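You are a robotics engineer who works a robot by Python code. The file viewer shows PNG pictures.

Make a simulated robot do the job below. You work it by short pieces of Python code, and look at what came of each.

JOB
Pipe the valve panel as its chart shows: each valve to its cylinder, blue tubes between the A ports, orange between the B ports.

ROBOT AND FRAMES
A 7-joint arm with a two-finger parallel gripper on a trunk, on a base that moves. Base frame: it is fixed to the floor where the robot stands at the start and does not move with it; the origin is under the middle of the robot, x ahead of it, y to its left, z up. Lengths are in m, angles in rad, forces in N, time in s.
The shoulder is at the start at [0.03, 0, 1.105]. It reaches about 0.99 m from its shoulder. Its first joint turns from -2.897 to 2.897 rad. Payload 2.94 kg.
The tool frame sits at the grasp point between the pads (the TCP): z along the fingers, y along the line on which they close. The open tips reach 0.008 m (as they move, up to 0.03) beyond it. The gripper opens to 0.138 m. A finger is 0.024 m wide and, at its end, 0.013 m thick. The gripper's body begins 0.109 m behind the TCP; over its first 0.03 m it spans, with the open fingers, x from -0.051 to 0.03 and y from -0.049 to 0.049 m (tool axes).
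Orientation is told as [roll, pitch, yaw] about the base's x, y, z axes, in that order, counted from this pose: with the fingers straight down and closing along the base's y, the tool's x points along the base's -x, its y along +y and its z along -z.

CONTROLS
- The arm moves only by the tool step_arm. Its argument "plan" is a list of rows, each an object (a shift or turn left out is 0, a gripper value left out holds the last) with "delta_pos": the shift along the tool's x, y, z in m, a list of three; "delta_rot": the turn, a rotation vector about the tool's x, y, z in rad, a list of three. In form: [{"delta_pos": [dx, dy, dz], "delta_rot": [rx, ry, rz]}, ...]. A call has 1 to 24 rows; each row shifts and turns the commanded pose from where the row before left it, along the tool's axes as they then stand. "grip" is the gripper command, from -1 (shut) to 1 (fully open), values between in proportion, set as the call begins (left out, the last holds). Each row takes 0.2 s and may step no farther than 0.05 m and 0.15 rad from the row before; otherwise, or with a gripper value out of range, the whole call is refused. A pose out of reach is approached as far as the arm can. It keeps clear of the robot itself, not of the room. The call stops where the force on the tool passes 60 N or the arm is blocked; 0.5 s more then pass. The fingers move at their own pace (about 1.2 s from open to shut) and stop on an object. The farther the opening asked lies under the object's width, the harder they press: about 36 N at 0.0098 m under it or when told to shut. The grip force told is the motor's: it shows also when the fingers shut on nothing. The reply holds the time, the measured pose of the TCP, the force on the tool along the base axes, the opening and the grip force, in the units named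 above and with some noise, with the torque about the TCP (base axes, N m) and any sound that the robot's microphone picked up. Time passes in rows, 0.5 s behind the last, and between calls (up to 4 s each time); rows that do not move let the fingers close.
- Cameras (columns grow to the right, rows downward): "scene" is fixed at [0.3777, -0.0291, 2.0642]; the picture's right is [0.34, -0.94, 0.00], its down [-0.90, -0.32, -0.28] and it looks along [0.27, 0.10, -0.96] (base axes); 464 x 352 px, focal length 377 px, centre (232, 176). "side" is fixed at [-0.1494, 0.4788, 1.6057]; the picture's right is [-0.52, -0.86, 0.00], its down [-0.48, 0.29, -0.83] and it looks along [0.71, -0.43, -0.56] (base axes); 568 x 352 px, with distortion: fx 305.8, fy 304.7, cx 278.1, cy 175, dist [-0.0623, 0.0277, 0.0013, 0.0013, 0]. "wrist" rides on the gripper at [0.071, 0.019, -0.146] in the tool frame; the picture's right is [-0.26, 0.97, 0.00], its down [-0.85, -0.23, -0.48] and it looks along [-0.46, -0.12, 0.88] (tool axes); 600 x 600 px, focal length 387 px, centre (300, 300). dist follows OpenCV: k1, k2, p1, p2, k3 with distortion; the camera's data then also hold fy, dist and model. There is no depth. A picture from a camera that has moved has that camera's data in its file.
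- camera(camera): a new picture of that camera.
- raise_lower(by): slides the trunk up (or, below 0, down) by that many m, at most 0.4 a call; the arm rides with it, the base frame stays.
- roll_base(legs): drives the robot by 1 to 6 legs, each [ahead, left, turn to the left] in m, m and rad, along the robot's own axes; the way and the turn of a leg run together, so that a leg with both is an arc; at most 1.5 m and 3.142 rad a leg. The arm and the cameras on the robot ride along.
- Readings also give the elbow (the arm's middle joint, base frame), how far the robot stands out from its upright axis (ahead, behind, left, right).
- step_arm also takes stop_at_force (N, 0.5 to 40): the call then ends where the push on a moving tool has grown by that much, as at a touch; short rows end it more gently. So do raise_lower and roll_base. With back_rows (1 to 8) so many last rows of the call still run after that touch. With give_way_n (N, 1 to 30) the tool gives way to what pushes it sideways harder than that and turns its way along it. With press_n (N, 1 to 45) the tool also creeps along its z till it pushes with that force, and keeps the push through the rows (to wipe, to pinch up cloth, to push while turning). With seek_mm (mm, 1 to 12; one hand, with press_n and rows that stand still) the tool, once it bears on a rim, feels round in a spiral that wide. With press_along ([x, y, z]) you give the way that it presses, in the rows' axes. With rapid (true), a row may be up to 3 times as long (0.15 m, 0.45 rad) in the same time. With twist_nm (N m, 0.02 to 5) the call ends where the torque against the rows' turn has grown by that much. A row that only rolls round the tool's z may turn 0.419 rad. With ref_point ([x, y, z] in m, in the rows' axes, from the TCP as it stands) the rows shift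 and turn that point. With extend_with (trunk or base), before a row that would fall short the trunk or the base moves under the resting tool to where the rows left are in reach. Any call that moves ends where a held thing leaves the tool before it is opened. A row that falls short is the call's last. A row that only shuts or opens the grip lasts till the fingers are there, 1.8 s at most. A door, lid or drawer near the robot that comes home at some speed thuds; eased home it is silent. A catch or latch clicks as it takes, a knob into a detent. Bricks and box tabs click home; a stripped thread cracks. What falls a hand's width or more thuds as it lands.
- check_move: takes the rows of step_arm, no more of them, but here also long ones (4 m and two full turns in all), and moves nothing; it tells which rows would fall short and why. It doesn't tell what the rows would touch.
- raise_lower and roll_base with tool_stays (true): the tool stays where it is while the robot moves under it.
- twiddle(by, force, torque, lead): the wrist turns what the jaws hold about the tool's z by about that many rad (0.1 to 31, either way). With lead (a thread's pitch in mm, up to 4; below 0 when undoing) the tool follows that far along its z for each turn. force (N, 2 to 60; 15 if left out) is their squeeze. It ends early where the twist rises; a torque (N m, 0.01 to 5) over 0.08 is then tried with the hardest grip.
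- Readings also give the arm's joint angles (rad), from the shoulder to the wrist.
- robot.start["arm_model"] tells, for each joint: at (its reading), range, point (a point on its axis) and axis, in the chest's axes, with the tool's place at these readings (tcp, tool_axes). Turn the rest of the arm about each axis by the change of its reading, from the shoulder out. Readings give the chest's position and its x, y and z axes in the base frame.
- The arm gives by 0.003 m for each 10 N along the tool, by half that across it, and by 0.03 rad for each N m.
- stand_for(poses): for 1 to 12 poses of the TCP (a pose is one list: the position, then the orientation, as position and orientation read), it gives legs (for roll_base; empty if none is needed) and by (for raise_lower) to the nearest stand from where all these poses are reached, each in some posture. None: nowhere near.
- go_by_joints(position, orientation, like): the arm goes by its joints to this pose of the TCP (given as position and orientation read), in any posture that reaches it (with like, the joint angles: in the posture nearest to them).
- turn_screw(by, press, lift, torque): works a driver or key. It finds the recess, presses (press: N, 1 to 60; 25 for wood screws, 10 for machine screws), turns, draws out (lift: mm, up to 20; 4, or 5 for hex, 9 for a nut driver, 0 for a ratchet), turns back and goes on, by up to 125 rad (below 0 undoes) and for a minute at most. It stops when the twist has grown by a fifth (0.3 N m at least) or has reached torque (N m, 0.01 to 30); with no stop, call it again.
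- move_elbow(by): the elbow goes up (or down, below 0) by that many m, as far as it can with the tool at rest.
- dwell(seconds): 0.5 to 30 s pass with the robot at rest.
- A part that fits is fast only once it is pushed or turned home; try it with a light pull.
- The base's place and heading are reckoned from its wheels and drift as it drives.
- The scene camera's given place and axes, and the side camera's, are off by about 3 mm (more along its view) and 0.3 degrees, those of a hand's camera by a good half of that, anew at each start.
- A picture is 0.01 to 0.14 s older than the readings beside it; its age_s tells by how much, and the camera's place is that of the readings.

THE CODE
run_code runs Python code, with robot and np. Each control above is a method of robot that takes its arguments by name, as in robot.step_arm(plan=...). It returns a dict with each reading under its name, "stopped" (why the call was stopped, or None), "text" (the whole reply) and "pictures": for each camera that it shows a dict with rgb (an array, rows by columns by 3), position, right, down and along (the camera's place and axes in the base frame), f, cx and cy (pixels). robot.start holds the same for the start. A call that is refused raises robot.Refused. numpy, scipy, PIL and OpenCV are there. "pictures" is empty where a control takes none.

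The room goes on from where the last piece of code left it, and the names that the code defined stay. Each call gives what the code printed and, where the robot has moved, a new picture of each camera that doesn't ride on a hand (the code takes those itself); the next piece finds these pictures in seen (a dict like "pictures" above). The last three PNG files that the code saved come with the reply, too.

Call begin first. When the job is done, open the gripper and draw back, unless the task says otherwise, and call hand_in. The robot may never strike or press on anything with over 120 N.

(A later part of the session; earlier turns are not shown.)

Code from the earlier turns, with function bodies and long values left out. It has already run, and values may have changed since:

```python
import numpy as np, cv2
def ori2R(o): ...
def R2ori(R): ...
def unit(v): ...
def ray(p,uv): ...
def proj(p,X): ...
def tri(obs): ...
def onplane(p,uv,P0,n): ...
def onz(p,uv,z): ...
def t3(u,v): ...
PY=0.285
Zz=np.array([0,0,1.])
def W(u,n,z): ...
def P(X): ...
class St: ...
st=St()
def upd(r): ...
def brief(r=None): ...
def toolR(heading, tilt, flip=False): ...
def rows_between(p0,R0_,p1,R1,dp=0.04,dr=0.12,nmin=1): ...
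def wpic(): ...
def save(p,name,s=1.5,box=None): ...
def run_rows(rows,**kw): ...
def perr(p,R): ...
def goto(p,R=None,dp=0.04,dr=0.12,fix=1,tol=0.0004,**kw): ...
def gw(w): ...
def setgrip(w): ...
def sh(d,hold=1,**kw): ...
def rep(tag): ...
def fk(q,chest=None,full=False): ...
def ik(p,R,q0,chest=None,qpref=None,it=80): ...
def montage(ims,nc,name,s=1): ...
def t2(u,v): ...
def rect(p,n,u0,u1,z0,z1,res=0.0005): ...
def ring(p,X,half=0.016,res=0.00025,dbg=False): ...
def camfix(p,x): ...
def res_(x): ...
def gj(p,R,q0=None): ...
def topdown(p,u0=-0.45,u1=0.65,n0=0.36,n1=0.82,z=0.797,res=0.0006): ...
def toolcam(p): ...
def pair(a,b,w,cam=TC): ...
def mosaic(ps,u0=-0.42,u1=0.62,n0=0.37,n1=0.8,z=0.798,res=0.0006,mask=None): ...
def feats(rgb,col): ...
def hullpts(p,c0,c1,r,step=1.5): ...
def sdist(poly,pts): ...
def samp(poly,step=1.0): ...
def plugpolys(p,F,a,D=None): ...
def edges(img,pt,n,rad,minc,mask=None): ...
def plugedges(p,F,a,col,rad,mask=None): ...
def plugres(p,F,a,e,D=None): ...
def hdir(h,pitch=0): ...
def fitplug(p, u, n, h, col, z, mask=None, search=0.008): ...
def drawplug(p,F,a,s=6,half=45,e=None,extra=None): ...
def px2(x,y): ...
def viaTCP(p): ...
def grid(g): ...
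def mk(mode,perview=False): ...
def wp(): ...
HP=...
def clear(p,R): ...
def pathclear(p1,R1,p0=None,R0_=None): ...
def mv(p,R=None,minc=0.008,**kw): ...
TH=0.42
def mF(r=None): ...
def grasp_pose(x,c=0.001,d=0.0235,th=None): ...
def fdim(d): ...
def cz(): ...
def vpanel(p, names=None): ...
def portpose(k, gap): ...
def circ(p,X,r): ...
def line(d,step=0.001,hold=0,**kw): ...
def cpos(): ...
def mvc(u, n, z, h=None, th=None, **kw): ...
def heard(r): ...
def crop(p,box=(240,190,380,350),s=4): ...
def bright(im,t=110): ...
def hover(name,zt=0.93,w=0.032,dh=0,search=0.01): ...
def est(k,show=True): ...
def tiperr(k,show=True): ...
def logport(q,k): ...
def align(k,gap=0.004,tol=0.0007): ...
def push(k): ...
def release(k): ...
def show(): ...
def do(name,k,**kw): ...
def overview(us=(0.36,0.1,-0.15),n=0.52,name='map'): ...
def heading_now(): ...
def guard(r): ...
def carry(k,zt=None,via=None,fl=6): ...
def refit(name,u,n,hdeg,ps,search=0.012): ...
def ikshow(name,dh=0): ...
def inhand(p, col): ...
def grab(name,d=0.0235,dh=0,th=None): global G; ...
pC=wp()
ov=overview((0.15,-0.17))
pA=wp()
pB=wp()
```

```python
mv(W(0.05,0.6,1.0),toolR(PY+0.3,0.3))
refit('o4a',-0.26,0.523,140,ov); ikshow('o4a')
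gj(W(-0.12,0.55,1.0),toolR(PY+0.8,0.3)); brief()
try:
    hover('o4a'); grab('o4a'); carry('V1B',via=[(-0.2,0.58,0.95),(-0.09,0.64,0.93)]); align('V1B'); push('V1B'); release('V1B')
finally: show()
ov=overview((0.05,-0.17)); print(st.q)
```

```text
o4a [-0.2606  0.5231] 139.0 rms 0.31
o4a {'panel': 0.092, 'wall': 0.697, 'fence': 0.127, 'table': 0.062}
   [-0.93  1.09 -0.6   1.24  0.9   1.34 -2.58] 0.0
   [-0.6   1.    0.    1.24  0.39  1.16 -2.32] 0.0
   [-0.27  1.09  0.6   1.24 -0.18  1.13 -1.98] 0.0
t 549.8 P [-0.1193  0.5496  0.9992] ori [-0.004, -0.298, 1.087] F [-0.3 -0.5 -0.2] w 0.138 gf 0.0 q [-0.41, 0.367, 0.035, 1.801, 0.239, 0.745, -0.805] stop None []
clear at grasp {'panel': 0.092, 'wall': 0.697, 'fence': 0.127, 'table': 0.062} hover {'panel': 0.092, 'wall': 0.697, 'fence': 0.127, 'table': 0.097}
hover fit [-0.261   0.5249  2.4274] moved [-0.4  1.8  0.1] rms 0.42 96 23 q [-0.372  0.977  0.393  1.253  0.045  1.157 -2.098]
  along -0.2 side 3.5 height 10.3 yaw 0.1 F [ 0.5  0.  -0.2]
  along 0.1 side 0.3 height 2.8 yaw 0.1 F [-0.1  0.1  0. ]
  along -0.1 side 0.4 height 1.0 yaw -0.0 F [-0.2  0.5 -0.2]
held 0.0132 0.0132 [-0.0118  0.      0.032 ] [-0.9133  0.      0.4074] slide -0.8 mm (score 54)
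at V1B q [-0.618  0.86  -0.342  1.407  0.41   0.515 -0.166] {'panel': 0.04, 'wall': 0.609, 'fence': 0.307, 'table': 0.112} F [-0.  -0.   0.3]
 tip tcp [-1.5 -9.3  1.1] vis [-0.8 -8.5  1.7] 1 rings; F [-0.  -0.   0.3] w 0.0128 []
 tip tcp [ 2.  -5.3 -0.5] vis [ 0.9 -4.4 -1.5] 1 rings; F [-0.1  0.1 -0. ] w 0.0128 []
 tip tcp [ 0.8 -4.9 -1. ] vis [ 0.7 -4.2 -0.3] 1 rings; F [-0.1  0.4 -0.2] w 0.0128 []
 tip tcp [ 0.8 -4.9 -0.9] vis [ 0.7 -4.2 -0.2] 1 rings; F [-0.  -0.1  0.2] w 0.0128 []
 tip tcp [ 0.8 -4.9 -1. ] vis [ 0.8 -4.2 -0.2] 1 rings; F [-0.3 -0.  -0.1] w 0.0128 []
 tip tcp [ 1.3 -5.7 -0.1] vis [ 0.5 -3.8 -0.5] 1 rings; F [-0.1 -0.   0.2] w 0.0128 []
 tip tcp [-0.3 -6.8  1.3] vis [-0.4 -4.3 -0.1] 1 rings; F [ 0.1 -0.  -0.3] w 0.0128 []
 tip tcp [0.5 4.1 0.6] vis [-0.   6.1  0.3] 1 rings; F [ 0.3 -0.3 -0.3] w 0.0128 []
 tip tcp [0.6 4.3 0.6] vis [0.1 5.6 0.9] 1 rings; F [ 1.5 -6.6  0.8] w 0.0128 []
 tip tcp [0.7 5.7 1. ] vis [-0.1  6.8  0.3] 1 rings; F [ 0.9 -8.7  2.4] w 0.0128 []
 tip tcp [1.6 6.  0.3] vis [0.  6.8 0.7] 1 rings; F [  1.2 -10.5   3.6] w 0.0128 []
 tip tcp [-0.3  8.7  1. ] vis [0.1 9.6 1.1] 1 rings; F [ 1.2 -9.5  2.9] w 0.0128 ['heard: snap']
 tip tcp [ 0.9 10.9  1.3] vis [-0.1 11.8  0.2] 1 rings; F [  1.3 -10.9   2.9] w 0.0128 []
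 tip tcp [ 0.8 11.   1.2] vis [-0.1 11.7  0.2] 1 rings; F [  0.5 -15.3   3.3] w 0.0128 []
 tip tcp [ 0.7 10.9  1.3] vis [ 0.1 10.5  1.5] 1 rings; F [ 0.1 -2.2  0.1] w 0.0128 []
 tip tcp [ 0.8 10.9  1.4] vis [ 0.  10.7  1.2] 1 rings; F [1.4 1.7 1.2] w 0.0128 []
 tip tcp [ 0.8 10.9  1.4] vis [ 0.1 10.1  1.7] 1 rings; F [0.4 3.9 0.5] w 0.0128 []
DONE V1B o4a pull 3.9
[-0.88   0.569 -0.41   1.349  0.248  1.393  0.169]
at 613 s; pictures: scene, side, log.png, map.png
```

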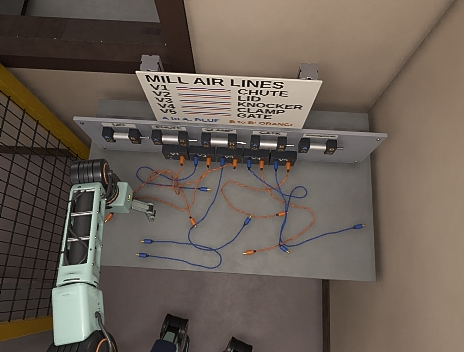

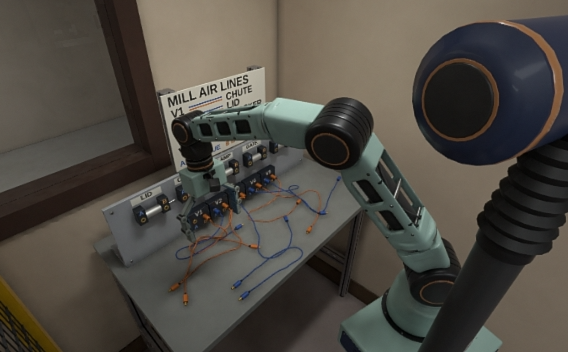

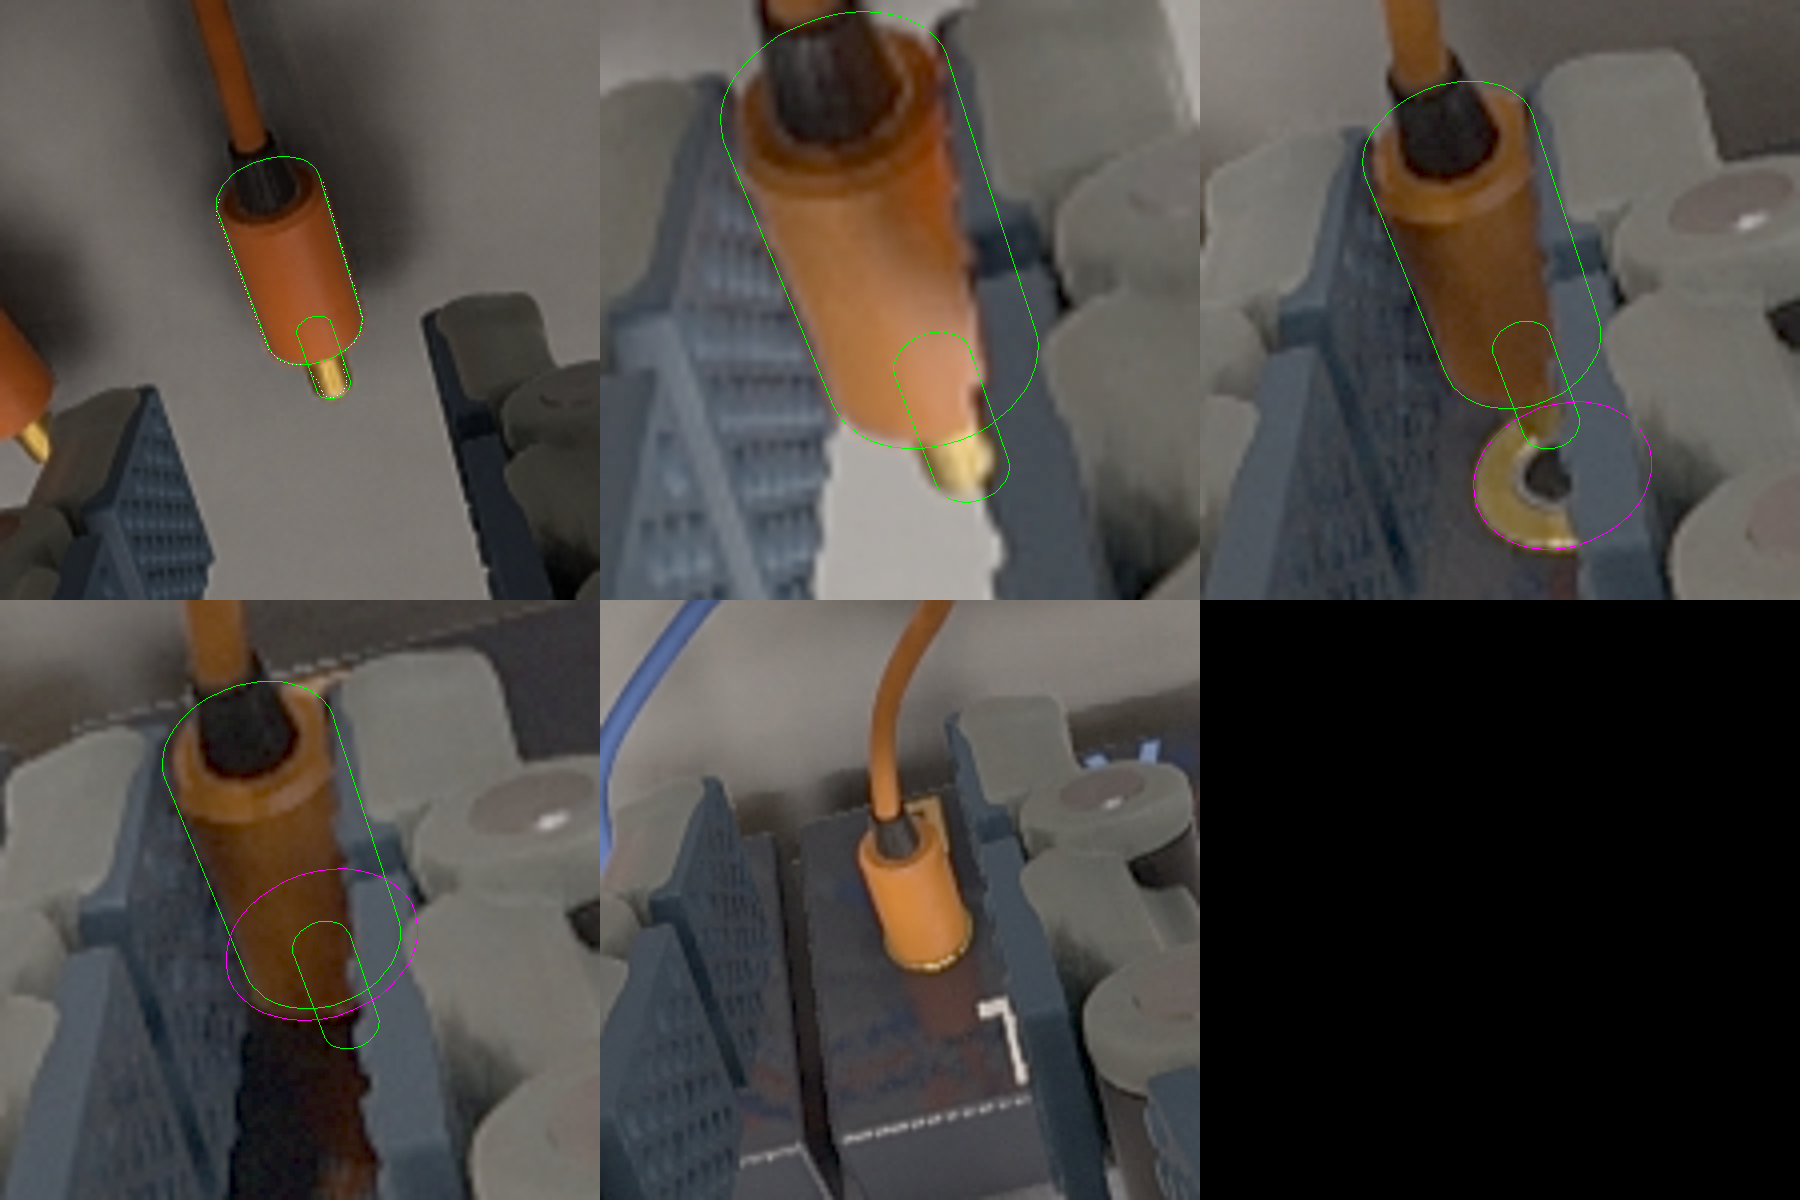

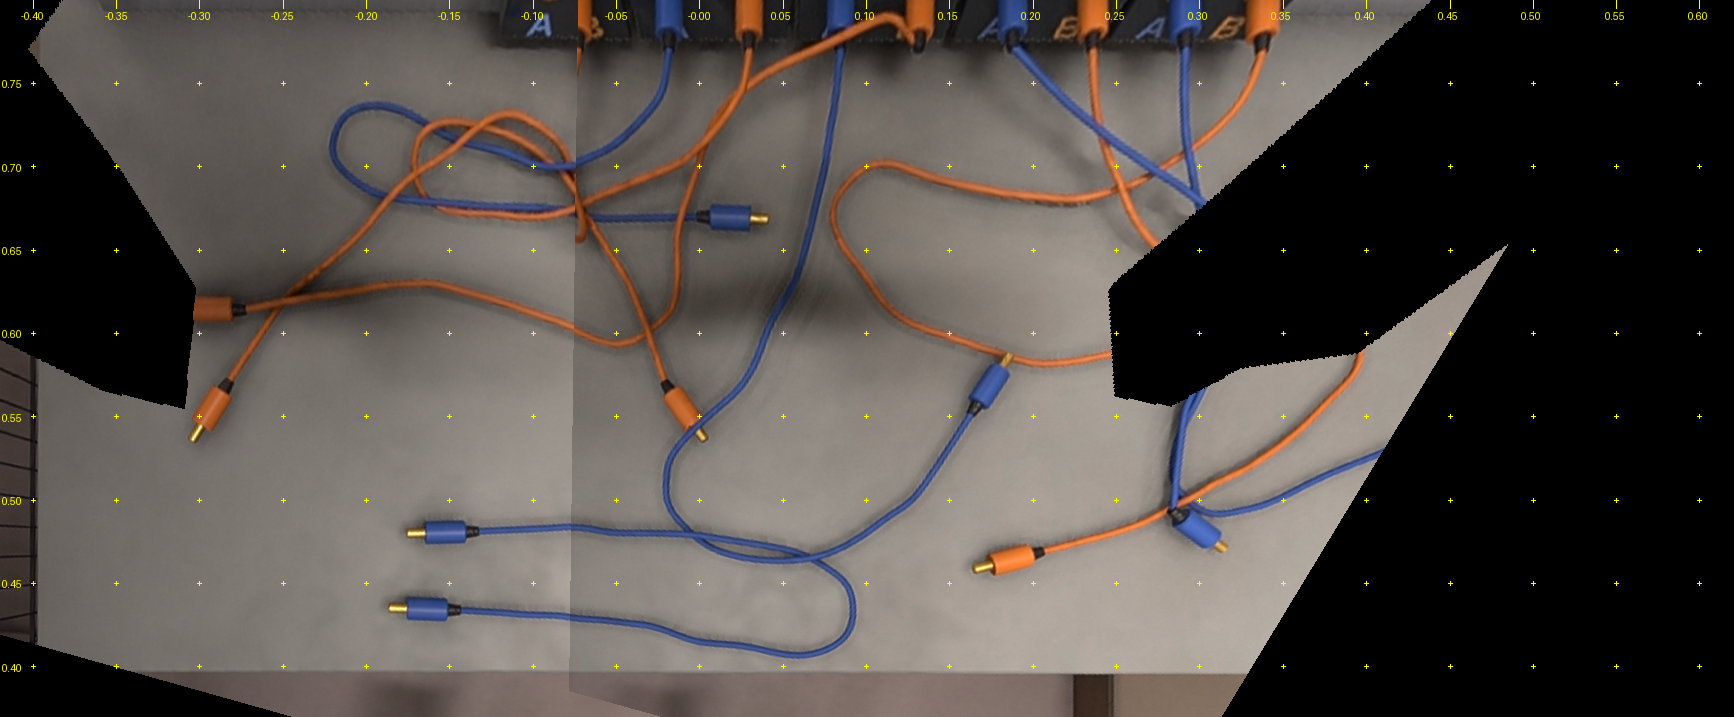

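```python
refit('b3a',-0.152,0.481,88,ov); ikshow('b3a')
gj(W(-0.12,0.55,1.0),toolR(PY+0.8,0.3)); brief()
try:
    hover('b3a'); grab('b3a')
    kw=dict(dp=0.02,stop_at_force=5)
    guard(mvc(-0.12,0.5,0.93,np.radians(80),**kw)); guard(mvc(0.0,0.53,1.08,np.radians(55),**kw)); guard(mvc(0.04,0.53,1.22,np.radians(40),**kw)); brief()
finally: show()
def views2(name='v',sb=(60,130,400,300),db=(90,60,400,340)):
    a=robot.camera(camera='scene')['pictures']['scene']; b=robot.camera(camera='side')['pictures']['side']
    save(a,name+'1',4,sb); save(b,name+'2',4,db)
views2()
```

```text
b3a [-0.1525  0.4804] 91.4 rms 0.28
b3a {'panel': 0.228, 'wall': 0.559, 'fence': 0.276, 'table': 0.062}
   [-0.85  0.77 -0.6   1.94  1.16  0.92 -2.42] 0.0
   [-0.37  0.67  0.    1.94  0.74  0.65 -2.14] 0.0
   [ 0.11  0.77  0.6   1.94  0.04  0.51 -1.57] 0.0
t 614.9 P [-0.1211  0.549   0.9999] ori [0.005, -0.3, 1.091] F [-0.6  0.2  0.4] w 0.1375 gf 0.2 q [-0.41, 0.37, 0.028, 1.791, 0.255, 0.759, -0.82] stop None []
clear at grasp {'panel': 0.228, 'wall': 0.559, 'fence': 0.276, 'table': 0.062} hover {'panel': 0.229, 'wall': 0.559, 'fence': 0.276, 'table': 0.097}
hover fit [-0.154   0.4813  1.5897] moved [-1.5  0.9 -0.3] rms 0.22 93 22 q [-0.099  0.613  0.333  1.937  0.398  0.635 -1.829]
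  along -2.4 side -0.7 height 9.2 yaw -0.3 F [-0.1 -0.2  0.1]
  along 1.2 side -1.9 height 3.1 yaw -0.3 F [-0.1  0.1  0.2]
  along -0.7 side -1.0 height 1.8 yaw -0.1 F [ 0.4 -0.2  1. ]
held 0.0127 0.0127 [-0.0111  0.      0.0323] [-0.9126  0.      0.4089] slide 0.6 mm (score 49)
t 648.1 P [0.04   0.5281 1.2501] ori [0.002, -0.419, 0.983] F [ 0.5 -0.4 -0.6] w 0.0132 gf 35.8 q [0.068, 0.126, 0.122, 1.419, 0.328, 1.354, -0.965] stop None ["joints allow a turn about the tool's z of: [4.014, -2.094]"]
at 648 s; pictures: scene, side, log.png, v1.png, v2.png
```

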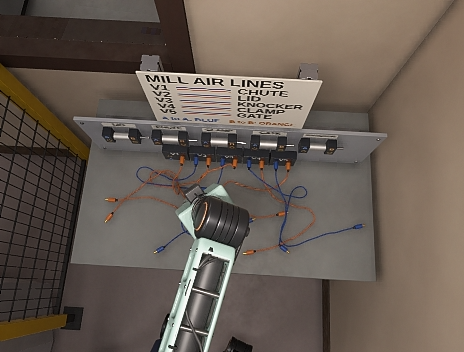

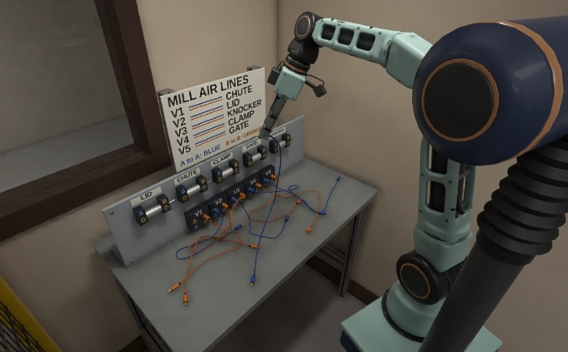

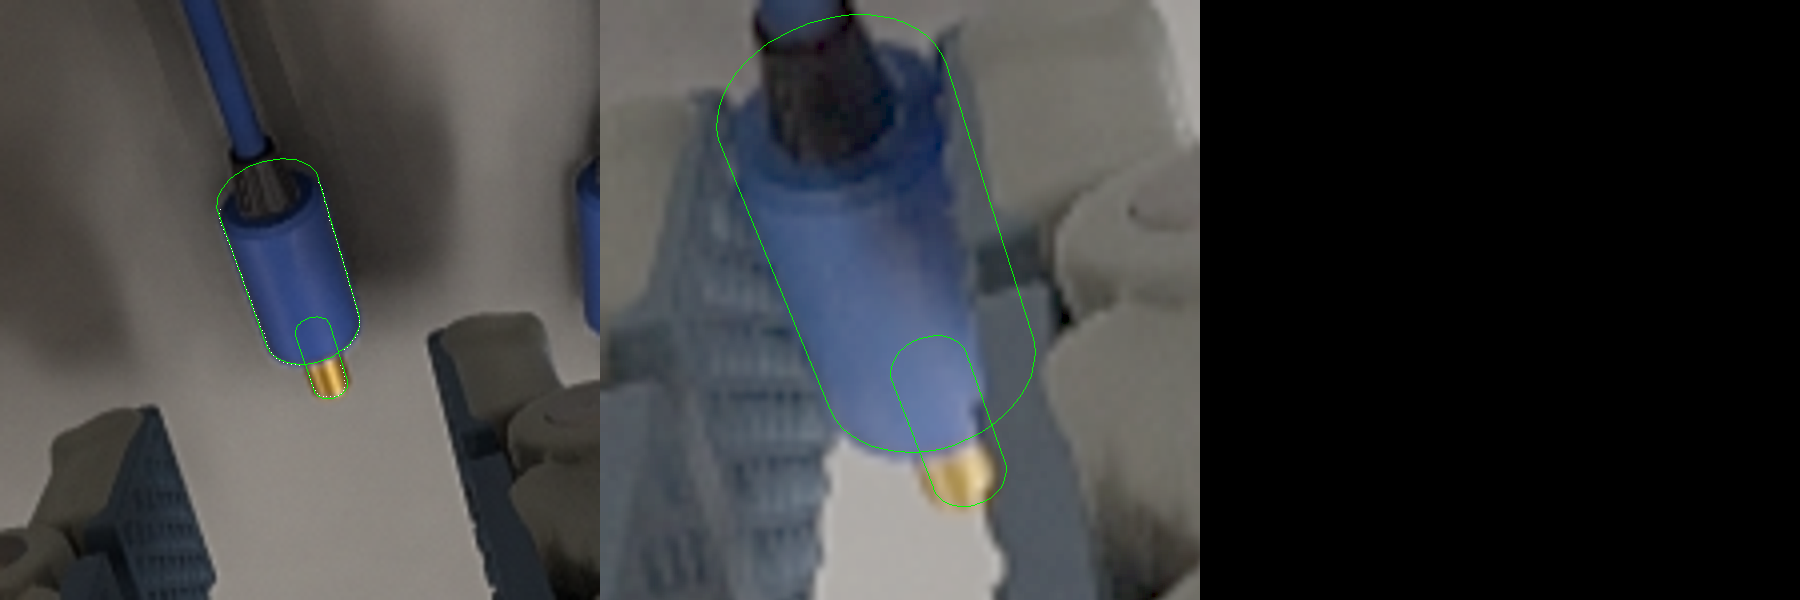

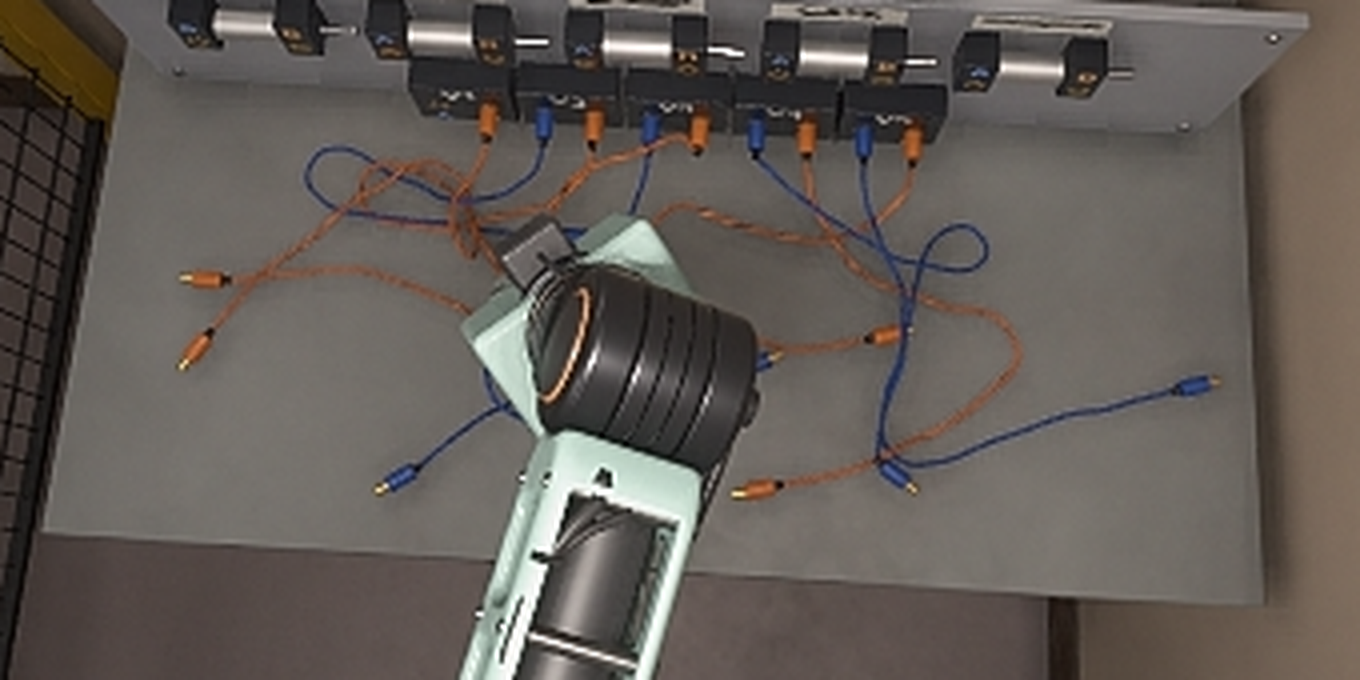

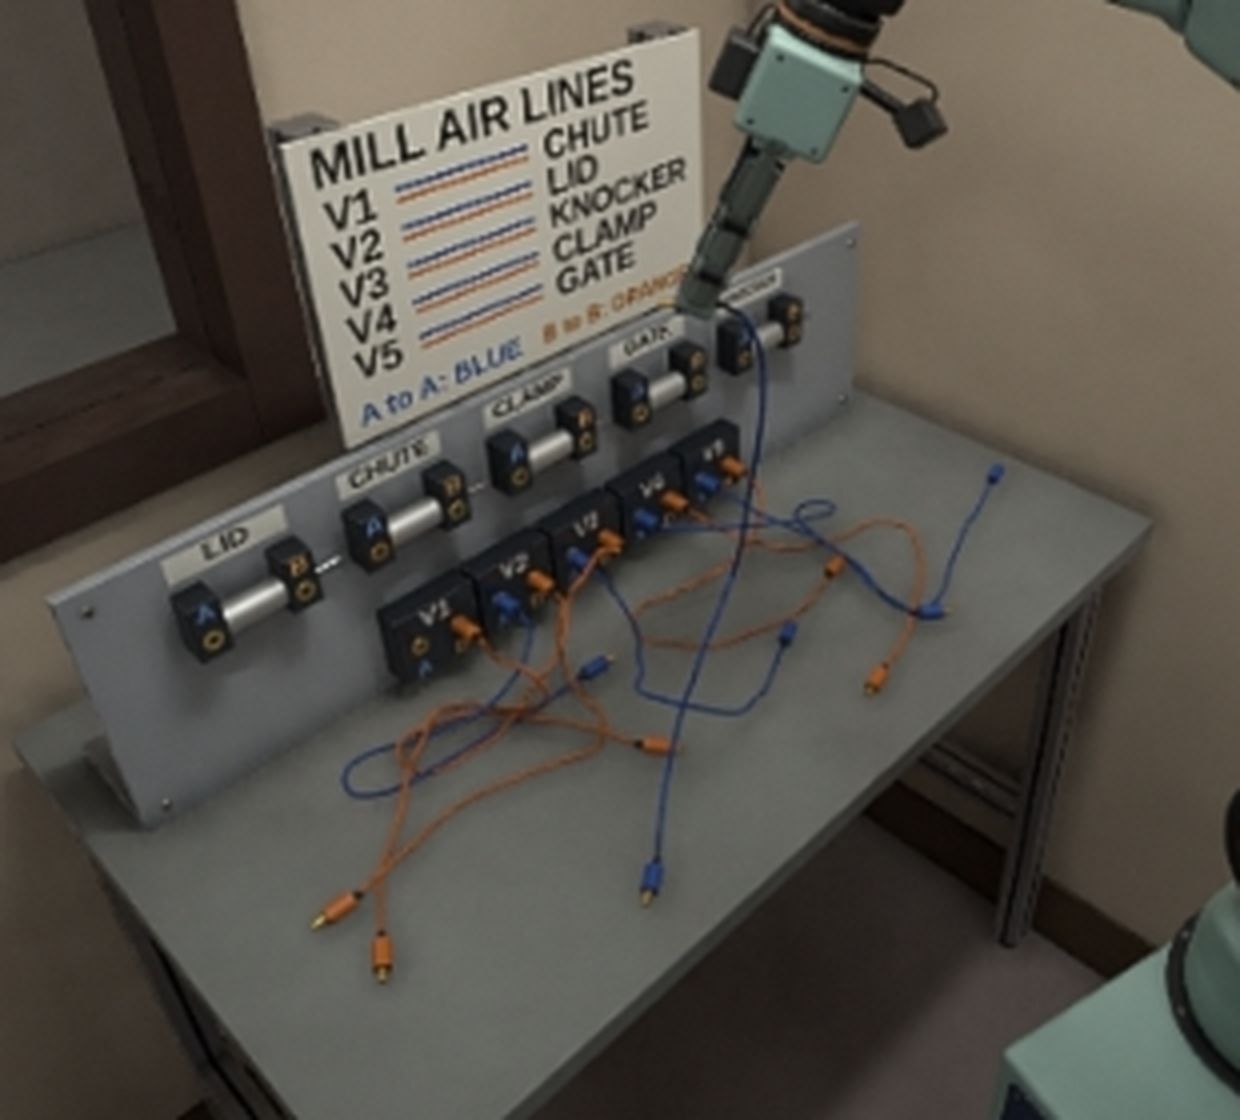

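```python
HP=np.vstack([HP,[(-0.085,y,z) for y in (-0.03,0.03) for z in (-0.14,-0.19)]])
ims=[]
for z,u in ((1.28,0.06),(1.34,0.07),(1.39,0.07)):
    guard(mvc(u,0.52,z,np.radians(25),0.5,**kw)); print(st.q,mF())
    ims.append(crop(robot.camera(camera='side')['pictures']['side'],(170,70,350,310),3))
montage(ims,3,'w')
```

```text
[ 0.082  0.024  0.091  1.389  0.323  1.344 -0.719] [ 0.0397 -0.22   -0.2   ]
[ 0.096  0.103  0.08   1.122  0.321  1.536 -0.691] [ 0.1308 -0.9762 -0.7   ]
[ 0.079  0.202  0.087  0.829  0.307  1.716 -0.616] [-0.4071  0.7445 -0.2   ]
at 658 s; pictures: scene, side, w.png
```

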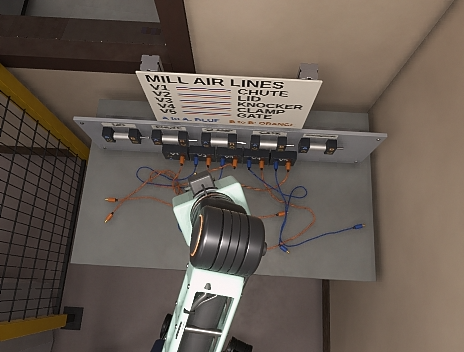

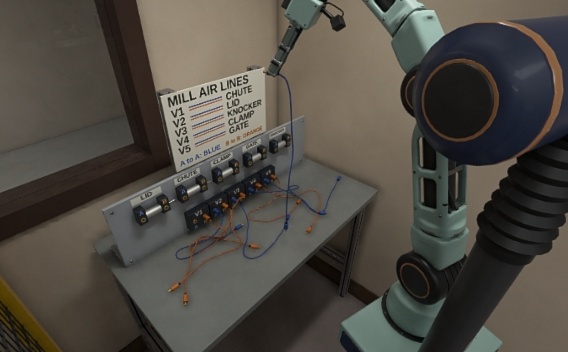

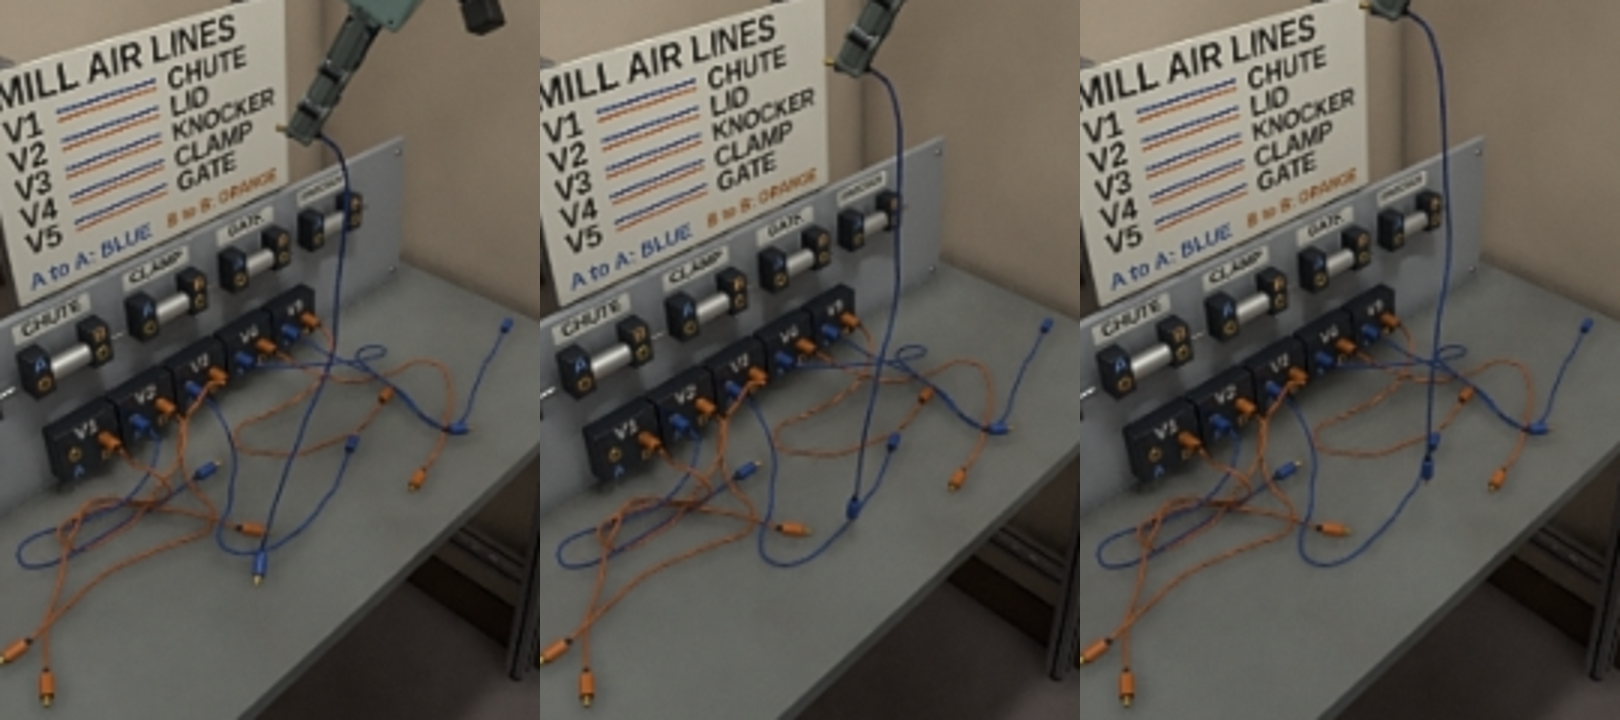

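```python
r=upd(robot.raise_lower(by=0.07,tool_stays=True)); brief(); print(st.last['chest position'])
guard(mvc(-0.12,0.52,1.385,0,0.5,**kw)); guard(mvc(-0.31,0.51,1.37,0,0.5,**kw)); print(st.q)
upd(robot.dwell(seconds=2))
ims=[crop(robot.camera(camera='side')['pictures']['side'],(100,110,320,350),3)]
guard(mvc(-0.30,0.51,1.335,0,0.5,**kw)); guard(mvc(-0.2,0.51,1.24,0,0.45,**kw))
ims.append(crop(robot.camera(camera='side')['pictures']['side'],(100,110,320,350),3))
guard(mvc(-0.11,0.53,1.13,0,TH,**kw)); guard(mvc(-0.1,0.6,1.03,0,TH,**kw)); print(st.q)
ims.append(crop(robot.camera(camera='side')['pictures']['side'],(100,110,320,350),3))
montage(ims,3,'w')
```

```text
t 660.2 P [0.069  0.5177 1.4192] ori [-0.001, -0.499, 0.725] F [0.  0.4 0.1] w 0.0132 gf 36.4 q [0.065, 0.077, 0.051, 1.21, 0.325, 1.475, -0.709] stop None []
[-0.0002, -0.0008, 1.1712]
[-0.415  0.475  1.129  0.949 -0.883  1.653  0.944]
[ 0.215  0.593  0.972  1.806 -0.944  0.752  0.93 ]
at 702 s; pictures: scene, side, w.png
```

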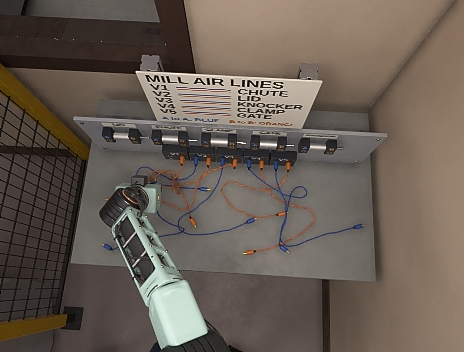

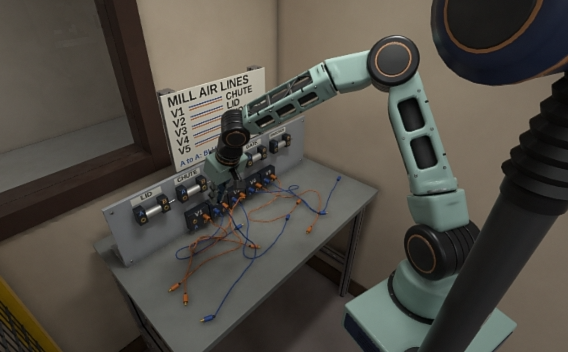

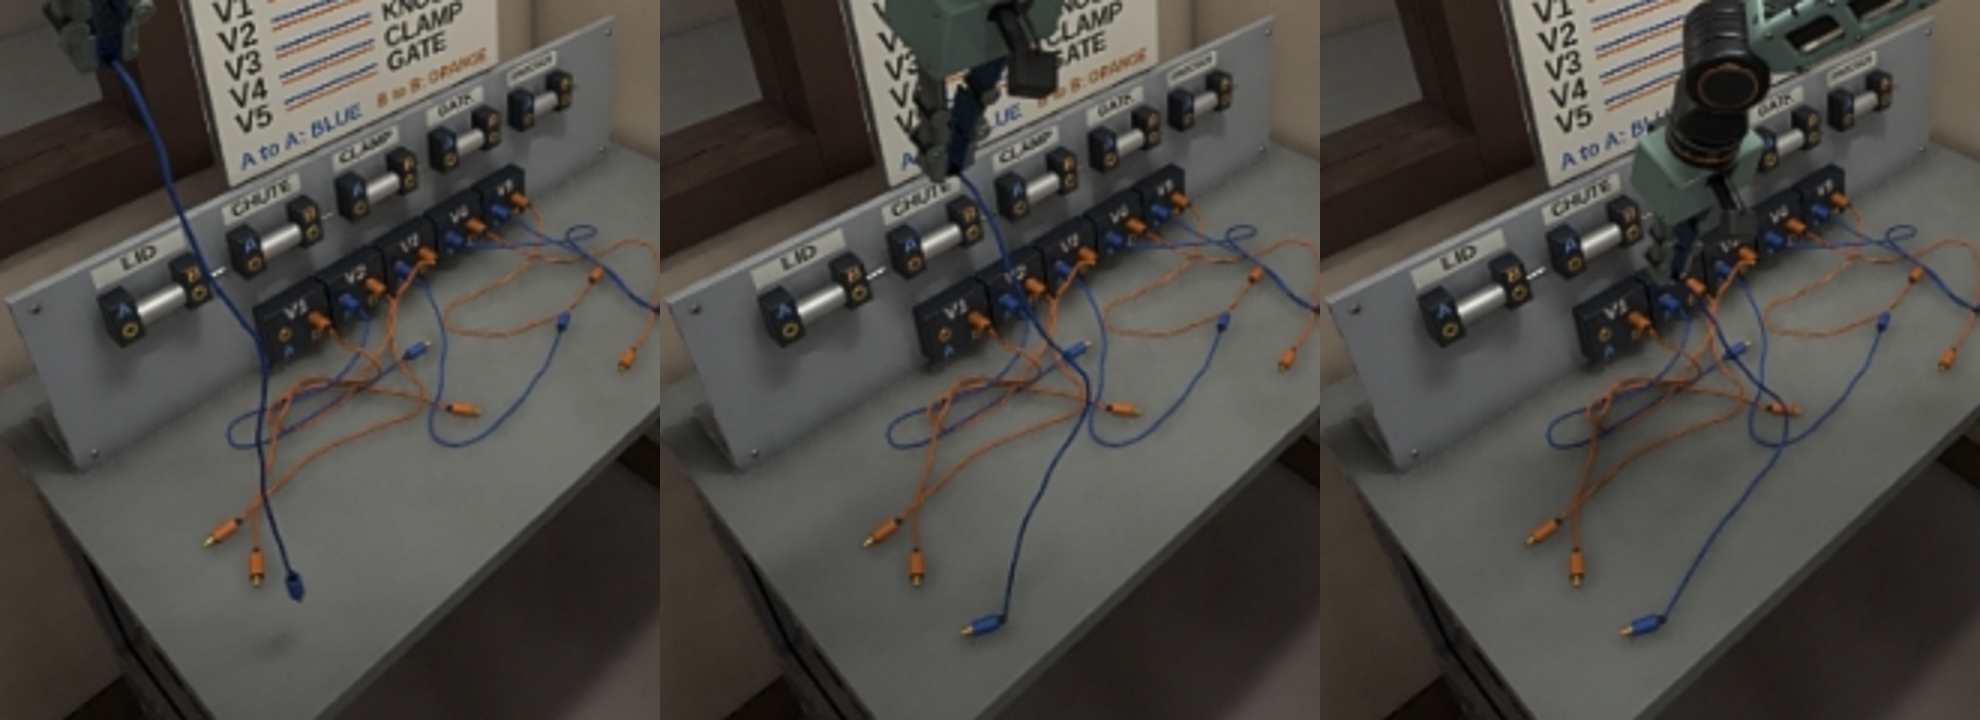

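```python
r=upd(robot.raise_lower(by=-0.067,tool_stays=True)); brief(); print(st.last['chest position'],st.last['elbow'])
r=upd(robot.move_elbow(by=0.06)); brief(); print(st.last['elbow'])
def final(k,fl=6):
    kw=dict(dp=0.02,stop_at_force=fl)
    tp,tR=portpose(k,0.06); guard(mv(tp+Zz*0.015,tR,**kw))
    tp,tR=portpose(k,0.010); guard(mv(tp,tR,**kw)); upd(robot.dwell(seconds=0.5)); print('at',k,'q',st.q,clear(st.p,st.R),'F',mF().round(1))
try:
    final('V1A'); align('V1A'); push('V1A'); release('V1A')
finally: show()
ov=overview((0.3,0.05,-0.19)); print(st.q)
```

```text
t 703.8 P [-0.0997  0.601   1.0631] ori [0.002, -0.416, 0.285] F [-0.3 -0.5 -0.5] w 0.0129 gf 36.4 q [0.286, 0.527, 1.082, 1.717, -0.813, 0.885, 0.803] stop None []
[-0.0001, 0.0004, 1.1067] [0.2243, -0.0299, 1.4089]
t 705.3 P [-0.1005  0.5996  1.0626] ori [0.004, -0.416, 0.285] F [ 0.2 -0.5 -0.5] w 0.0129 gf 35.6 q [-0.166, 0.344, 0.435, 1.717, -0.372, 0.733, 0.494] stop None ['out of reach, approached as far as the arm can: row 1']
[0.1753, 0.0397, 1.434]
at V1A q [-0.305  0.873  0.267  1.384 -0.539  0.538  0.578] {'panel': 0.041, 'wall': 0.649, 'fence': 0.266, 'table': 0.109} F [-0.2 -0.3 -0. ]
 tip tcp [  1.4 -10.   -1.9] vis [ 0.9 -9.4 -2.6] 0 rings; F [-0.2 -0.3 -0. ] w 0.0129 []
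 tip tcp [ 0.2 -2.8  1.1] vis [ 0.1 -2.2  1. ] 0 rings; F [-0.2 -0.3 -0.2] w 0.0129 []
 tip tcp [ 2.3 -3.8  0.9] vis [ 1.5 -3.4  1.3] 0 rings; F [0.  0.1 0. ] w 0.0129 []
 tip tcp [-0.3 -4.5 -0.7] vis [-0.3 -3.4 -0.2] 0 rings; F [-0.2  0.2  0.2] w 0.0129 []
 tip tcp [ 0.3  5.2 -0.2] vis [-0.   5.6  0. ] 0 rings; F [ 1.  -5.6 -0.8] w 0.0129 []
 tip tcp [-0.9  5.7 -0.3] vis [-0.3  6.5 -0.2] 0 rings; F [ 1.  -8.1  1. ] w 0.0129 []
 tip tcp [ 0.3  6.8 -1.7] vis [ 0.3  6.4 -1. ] 0 rings; F [  0.8 -10.    1.2] w 0.0129 []
 tip tcp [-0.8 10.2  0.4] vis [-0.8 10.  -0.5] 0 rings; F [ 1.3 -9.1  0.7] w 0.0129 ['heard: snap']
 tip tcp [ 0.9 12.2 -0.2] vis [ 0.2 11.7 -0.4] 0 rings; F [-0.4 -9.8  1.2] w 0.0129 []
 tip tcp [ 1.  12.2 -0.2] vis [ 0.6 11.9 -0.9] 0 rings; F [  0.2 -12.1   2. ] w 0.0129 []
 tip tcp [ 0.9 12.2 -0.2] vis [ 0.3 12.2 -0.7] 0 rings; F [  0.7 -16.6   1.2] w 0.0129 []
 tip tcp [ 0.9 12.3 -0.1] vis [ 0.5 11.7 -0.2] 0 rings; F [ 1.9 -1.8 -1.9] w 0.0129 []
 tip tcp [ 1.  12.3 -0.1] vis [ 0.1 12.  -0.2] 0 rings; F [ 2.4  1.7 -2.8] w 0.0129 []
 tip tcp [ 0.8 12.2 -0.1] vis [ 0.1 11.4 -0.4] 0 rings; F [ 1.9  3.4 -3. ] w 0.0129 []
DONE V1A b3a pull 3.4
[-0.311  0.595  0.525  1.34  -0.234  1.386  0.55 ]
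at 749 s; pictures: scene, side, log.png, map.png
```

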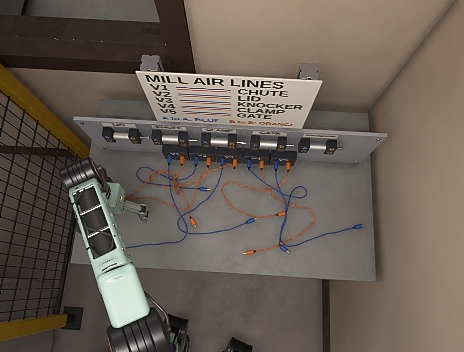

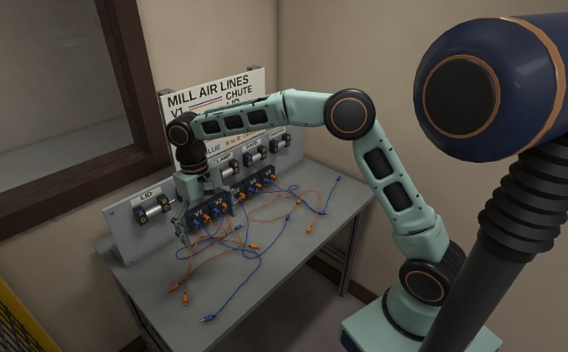

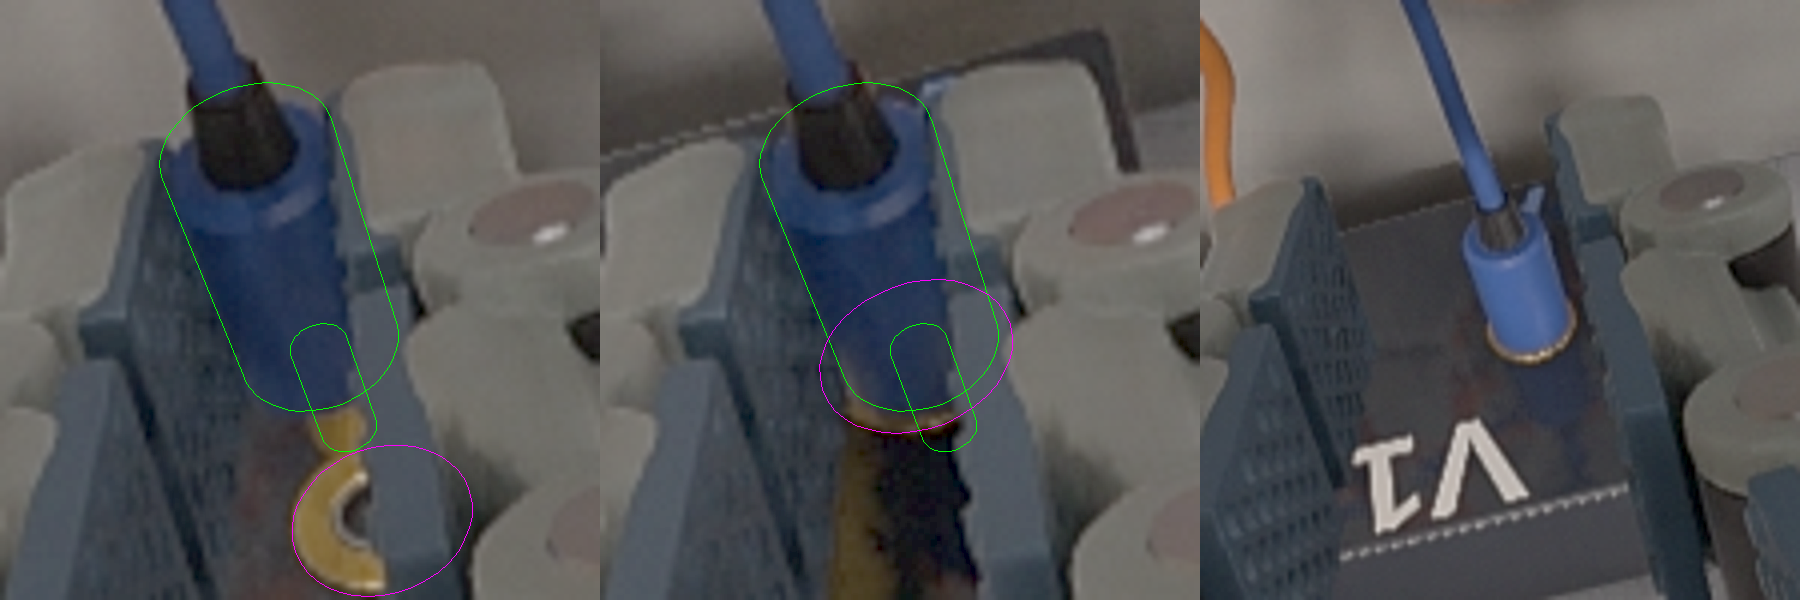

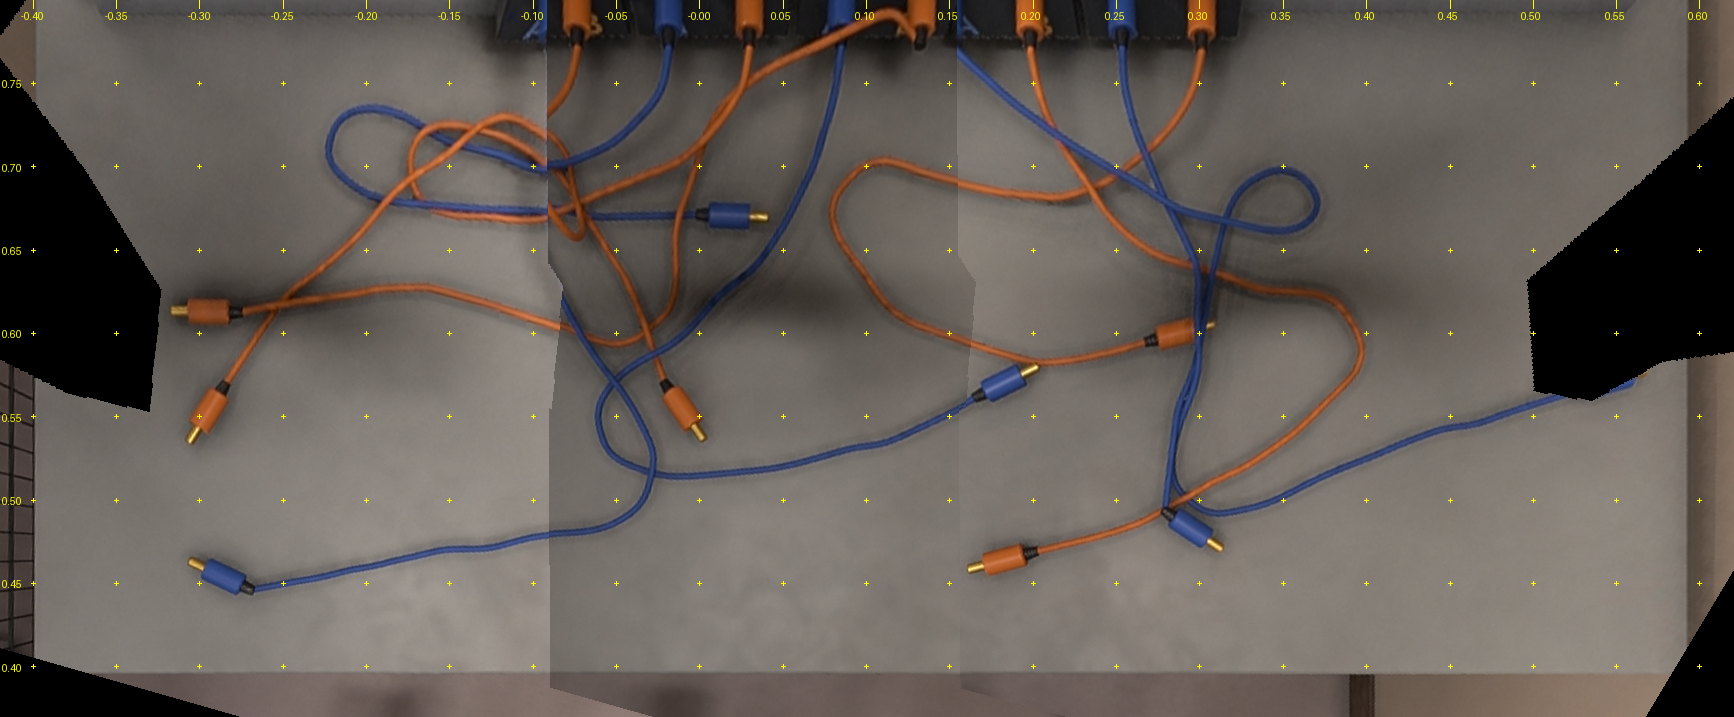

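```python
refit('b3b',-0.286,0.455,62,ov); ikshow('b3b')
gj(W(-0.18,0.55,1.0),toolR(PY+0.8,0.3)); brief()
try:
    hover('b3b'); grab('b3b'); carry('CHUTEA',via=[(-0.26,0.52,1.02),(-0.19,0.63,1.08)]); align('CHUTEA'); push('CHUTEA'); release('CHUTEA')
finally: show()
views2()
```

```text
b3b [-0.2846  0.4538] 65.0 rms 0.39
b3b {'panel': 0.266, 'wall': 0.708, 'fence': 0.115, 'table': 0.062}
   [-1.24  0.71 -0.6   2.09  1.52  0.6  -1.97] 0.0
   [-0.68  0.61  0.07  2.09  1.1   0.25 -1.74] 0.0
   [-0.31  0.68  0.51  2.09 -0.22  0.13 -0.53] 0.0
t 751.1 P [-0.1798  0.5504  0.9985] ori [0.003, -0.298, 1.081] F [-0.5  0.3  0. ] w 0.1376 gf 0.1 q [-0.532, 0.405, 0.033, 1.747, 0.202, 0.744, -0.651] stop None []
clear at grasp {'panel': 0.266, 'wall': 0.708, 'fence': 0.115, 'table': 0.062} hover {'panel': 0.266, 'wall': 0.708, 'fence': 0.115, 'table': 0.097}
hover fit [-0.2823  0.4562  1.1275] moved [ 2.2  2.5 -0.4] rms 0.19 94 23 q [-0.44   0.55   0.36   2.091  0.375  0.216 -1.054]
  along -2.5 side 3.7 height 7.8 yaw 0.1 F [0.  0.3 0.2]
  along -0.0 side 0.5 height 2.5 yaw -0.1 F [ 0.  -0.1 -0.2]
  along -0.1 side 0.5 height 1.1 yaw 0.1 F [ 0.3 -0.4 -0.1]
held 0.0131 0.0131 [-0.0116  0.      0.0325] [-0.9135  0.      0.4069] slide -0.0 mm (score 29)
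at CHUTEA q [-0.642  0.712 -0.222  1.286  0.077  0.738  0.173] {'panel': 0.067, 'wall': 0.67, 'fence': 0.245, 'table': 0.23} F [ 0.2 -0.  -0.5]
 tip tcp [ -0.4 -10.6  -0. ] vis [-1.2 -9.3 -0.7] 3 rings; F [ 0.2 -0.  -0.5] w 0.0129 []
 tip tcp [ 0.2 -5.4  0.8] vis [-0.3 -4.7  1. ] 3 rings; F [-0.1  0.2 -0.2] w 0.0129 []
 tip tcp [ 1.  -2.6 -0.2] vis [ 0.7 -3.6 -0. ] 3 rings; F [-0.1  0.1 -0.1] w 0.0129 []
 tip tcp [ 0.2 -5.1  0.8] vis [ 0.6 -4.7 -0. ] 3 rings; F [-0.1 -0.1 -0.2] w 0.0129 []
 tip tcp [-0.6  4.4  1.2] vis [0.1 5.  0.3] 3 rings; F [-0.3 -0.7  2. ] w 0.0129 []
 tip tcp [-0.7  4.4  1.1] vis [0.  5.1 0.3] 3 rings; F [ 0.1 -3.8  1.4] w 0.0129 []
 tip tcp [-0.6  4.7  1.1] vis [0.1 5.3 0.3] 3 rings; F [ 0.6 -6.7  2.5] w 0.0129 []
 tip tcp [ 0.1  5.9 -0.2] vis [0.  6.2 0.3] 3 rings; F [  1.3 -10.    2.9] w 0.0129 []
 tip tcp [ 0.7  9.1 -1. ] vis [0.  9.3 0.3] 3 rings; F [-0.1 -9.7  2.8] w 0.0129 []
 tip tcp [ 0.6  9.6 -1. ] vis [0.  9.9 0.3] 3 rings; F [ 0.7 -8.7  2.8] w 0.0129 ['heard: snap']
 tip tcp [ 0.4 10.1  0. ] vis [ 0.  11.   0.2] 3 rings; F [  1.4 -12.1   3.5] w 0.0129 []
 tip tcp [ 0.2 10.2 -0.1] vis [ 0. 11.  0.] 3 rings; F [  0.7 -16.    2.1] w 0.0129 []
 tip tcp [ 0.3 10.1 -0.1] vis [ 0.  11.   0.1] 3 rings; F [-0.3 -3.6  1.2] w 0.0129 []
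 tip tcp [ 0.3 10.1  0. ] vis [ 0.  11.   0.2] 3 rings; F [-0.5 -0.2  1.6] w 0.0129 []
 tip tcp [ 0.4 10.7 -0.5] vis [ 0.1 10.9  0.2] 3 rings; F [-0.2  2.5  1. ] w 0.0129 []
 tip tcp [ 0.4 10.7 -0.5] vis [ 0.1 10.8  0.2] 3 rings; F [-0.7  5.   0.4] w 0.0129 []
DONE CHUTEA b3b pull 5.0
at 810 s; pictures: scene, side, log.png, v1.png, v2.png
```

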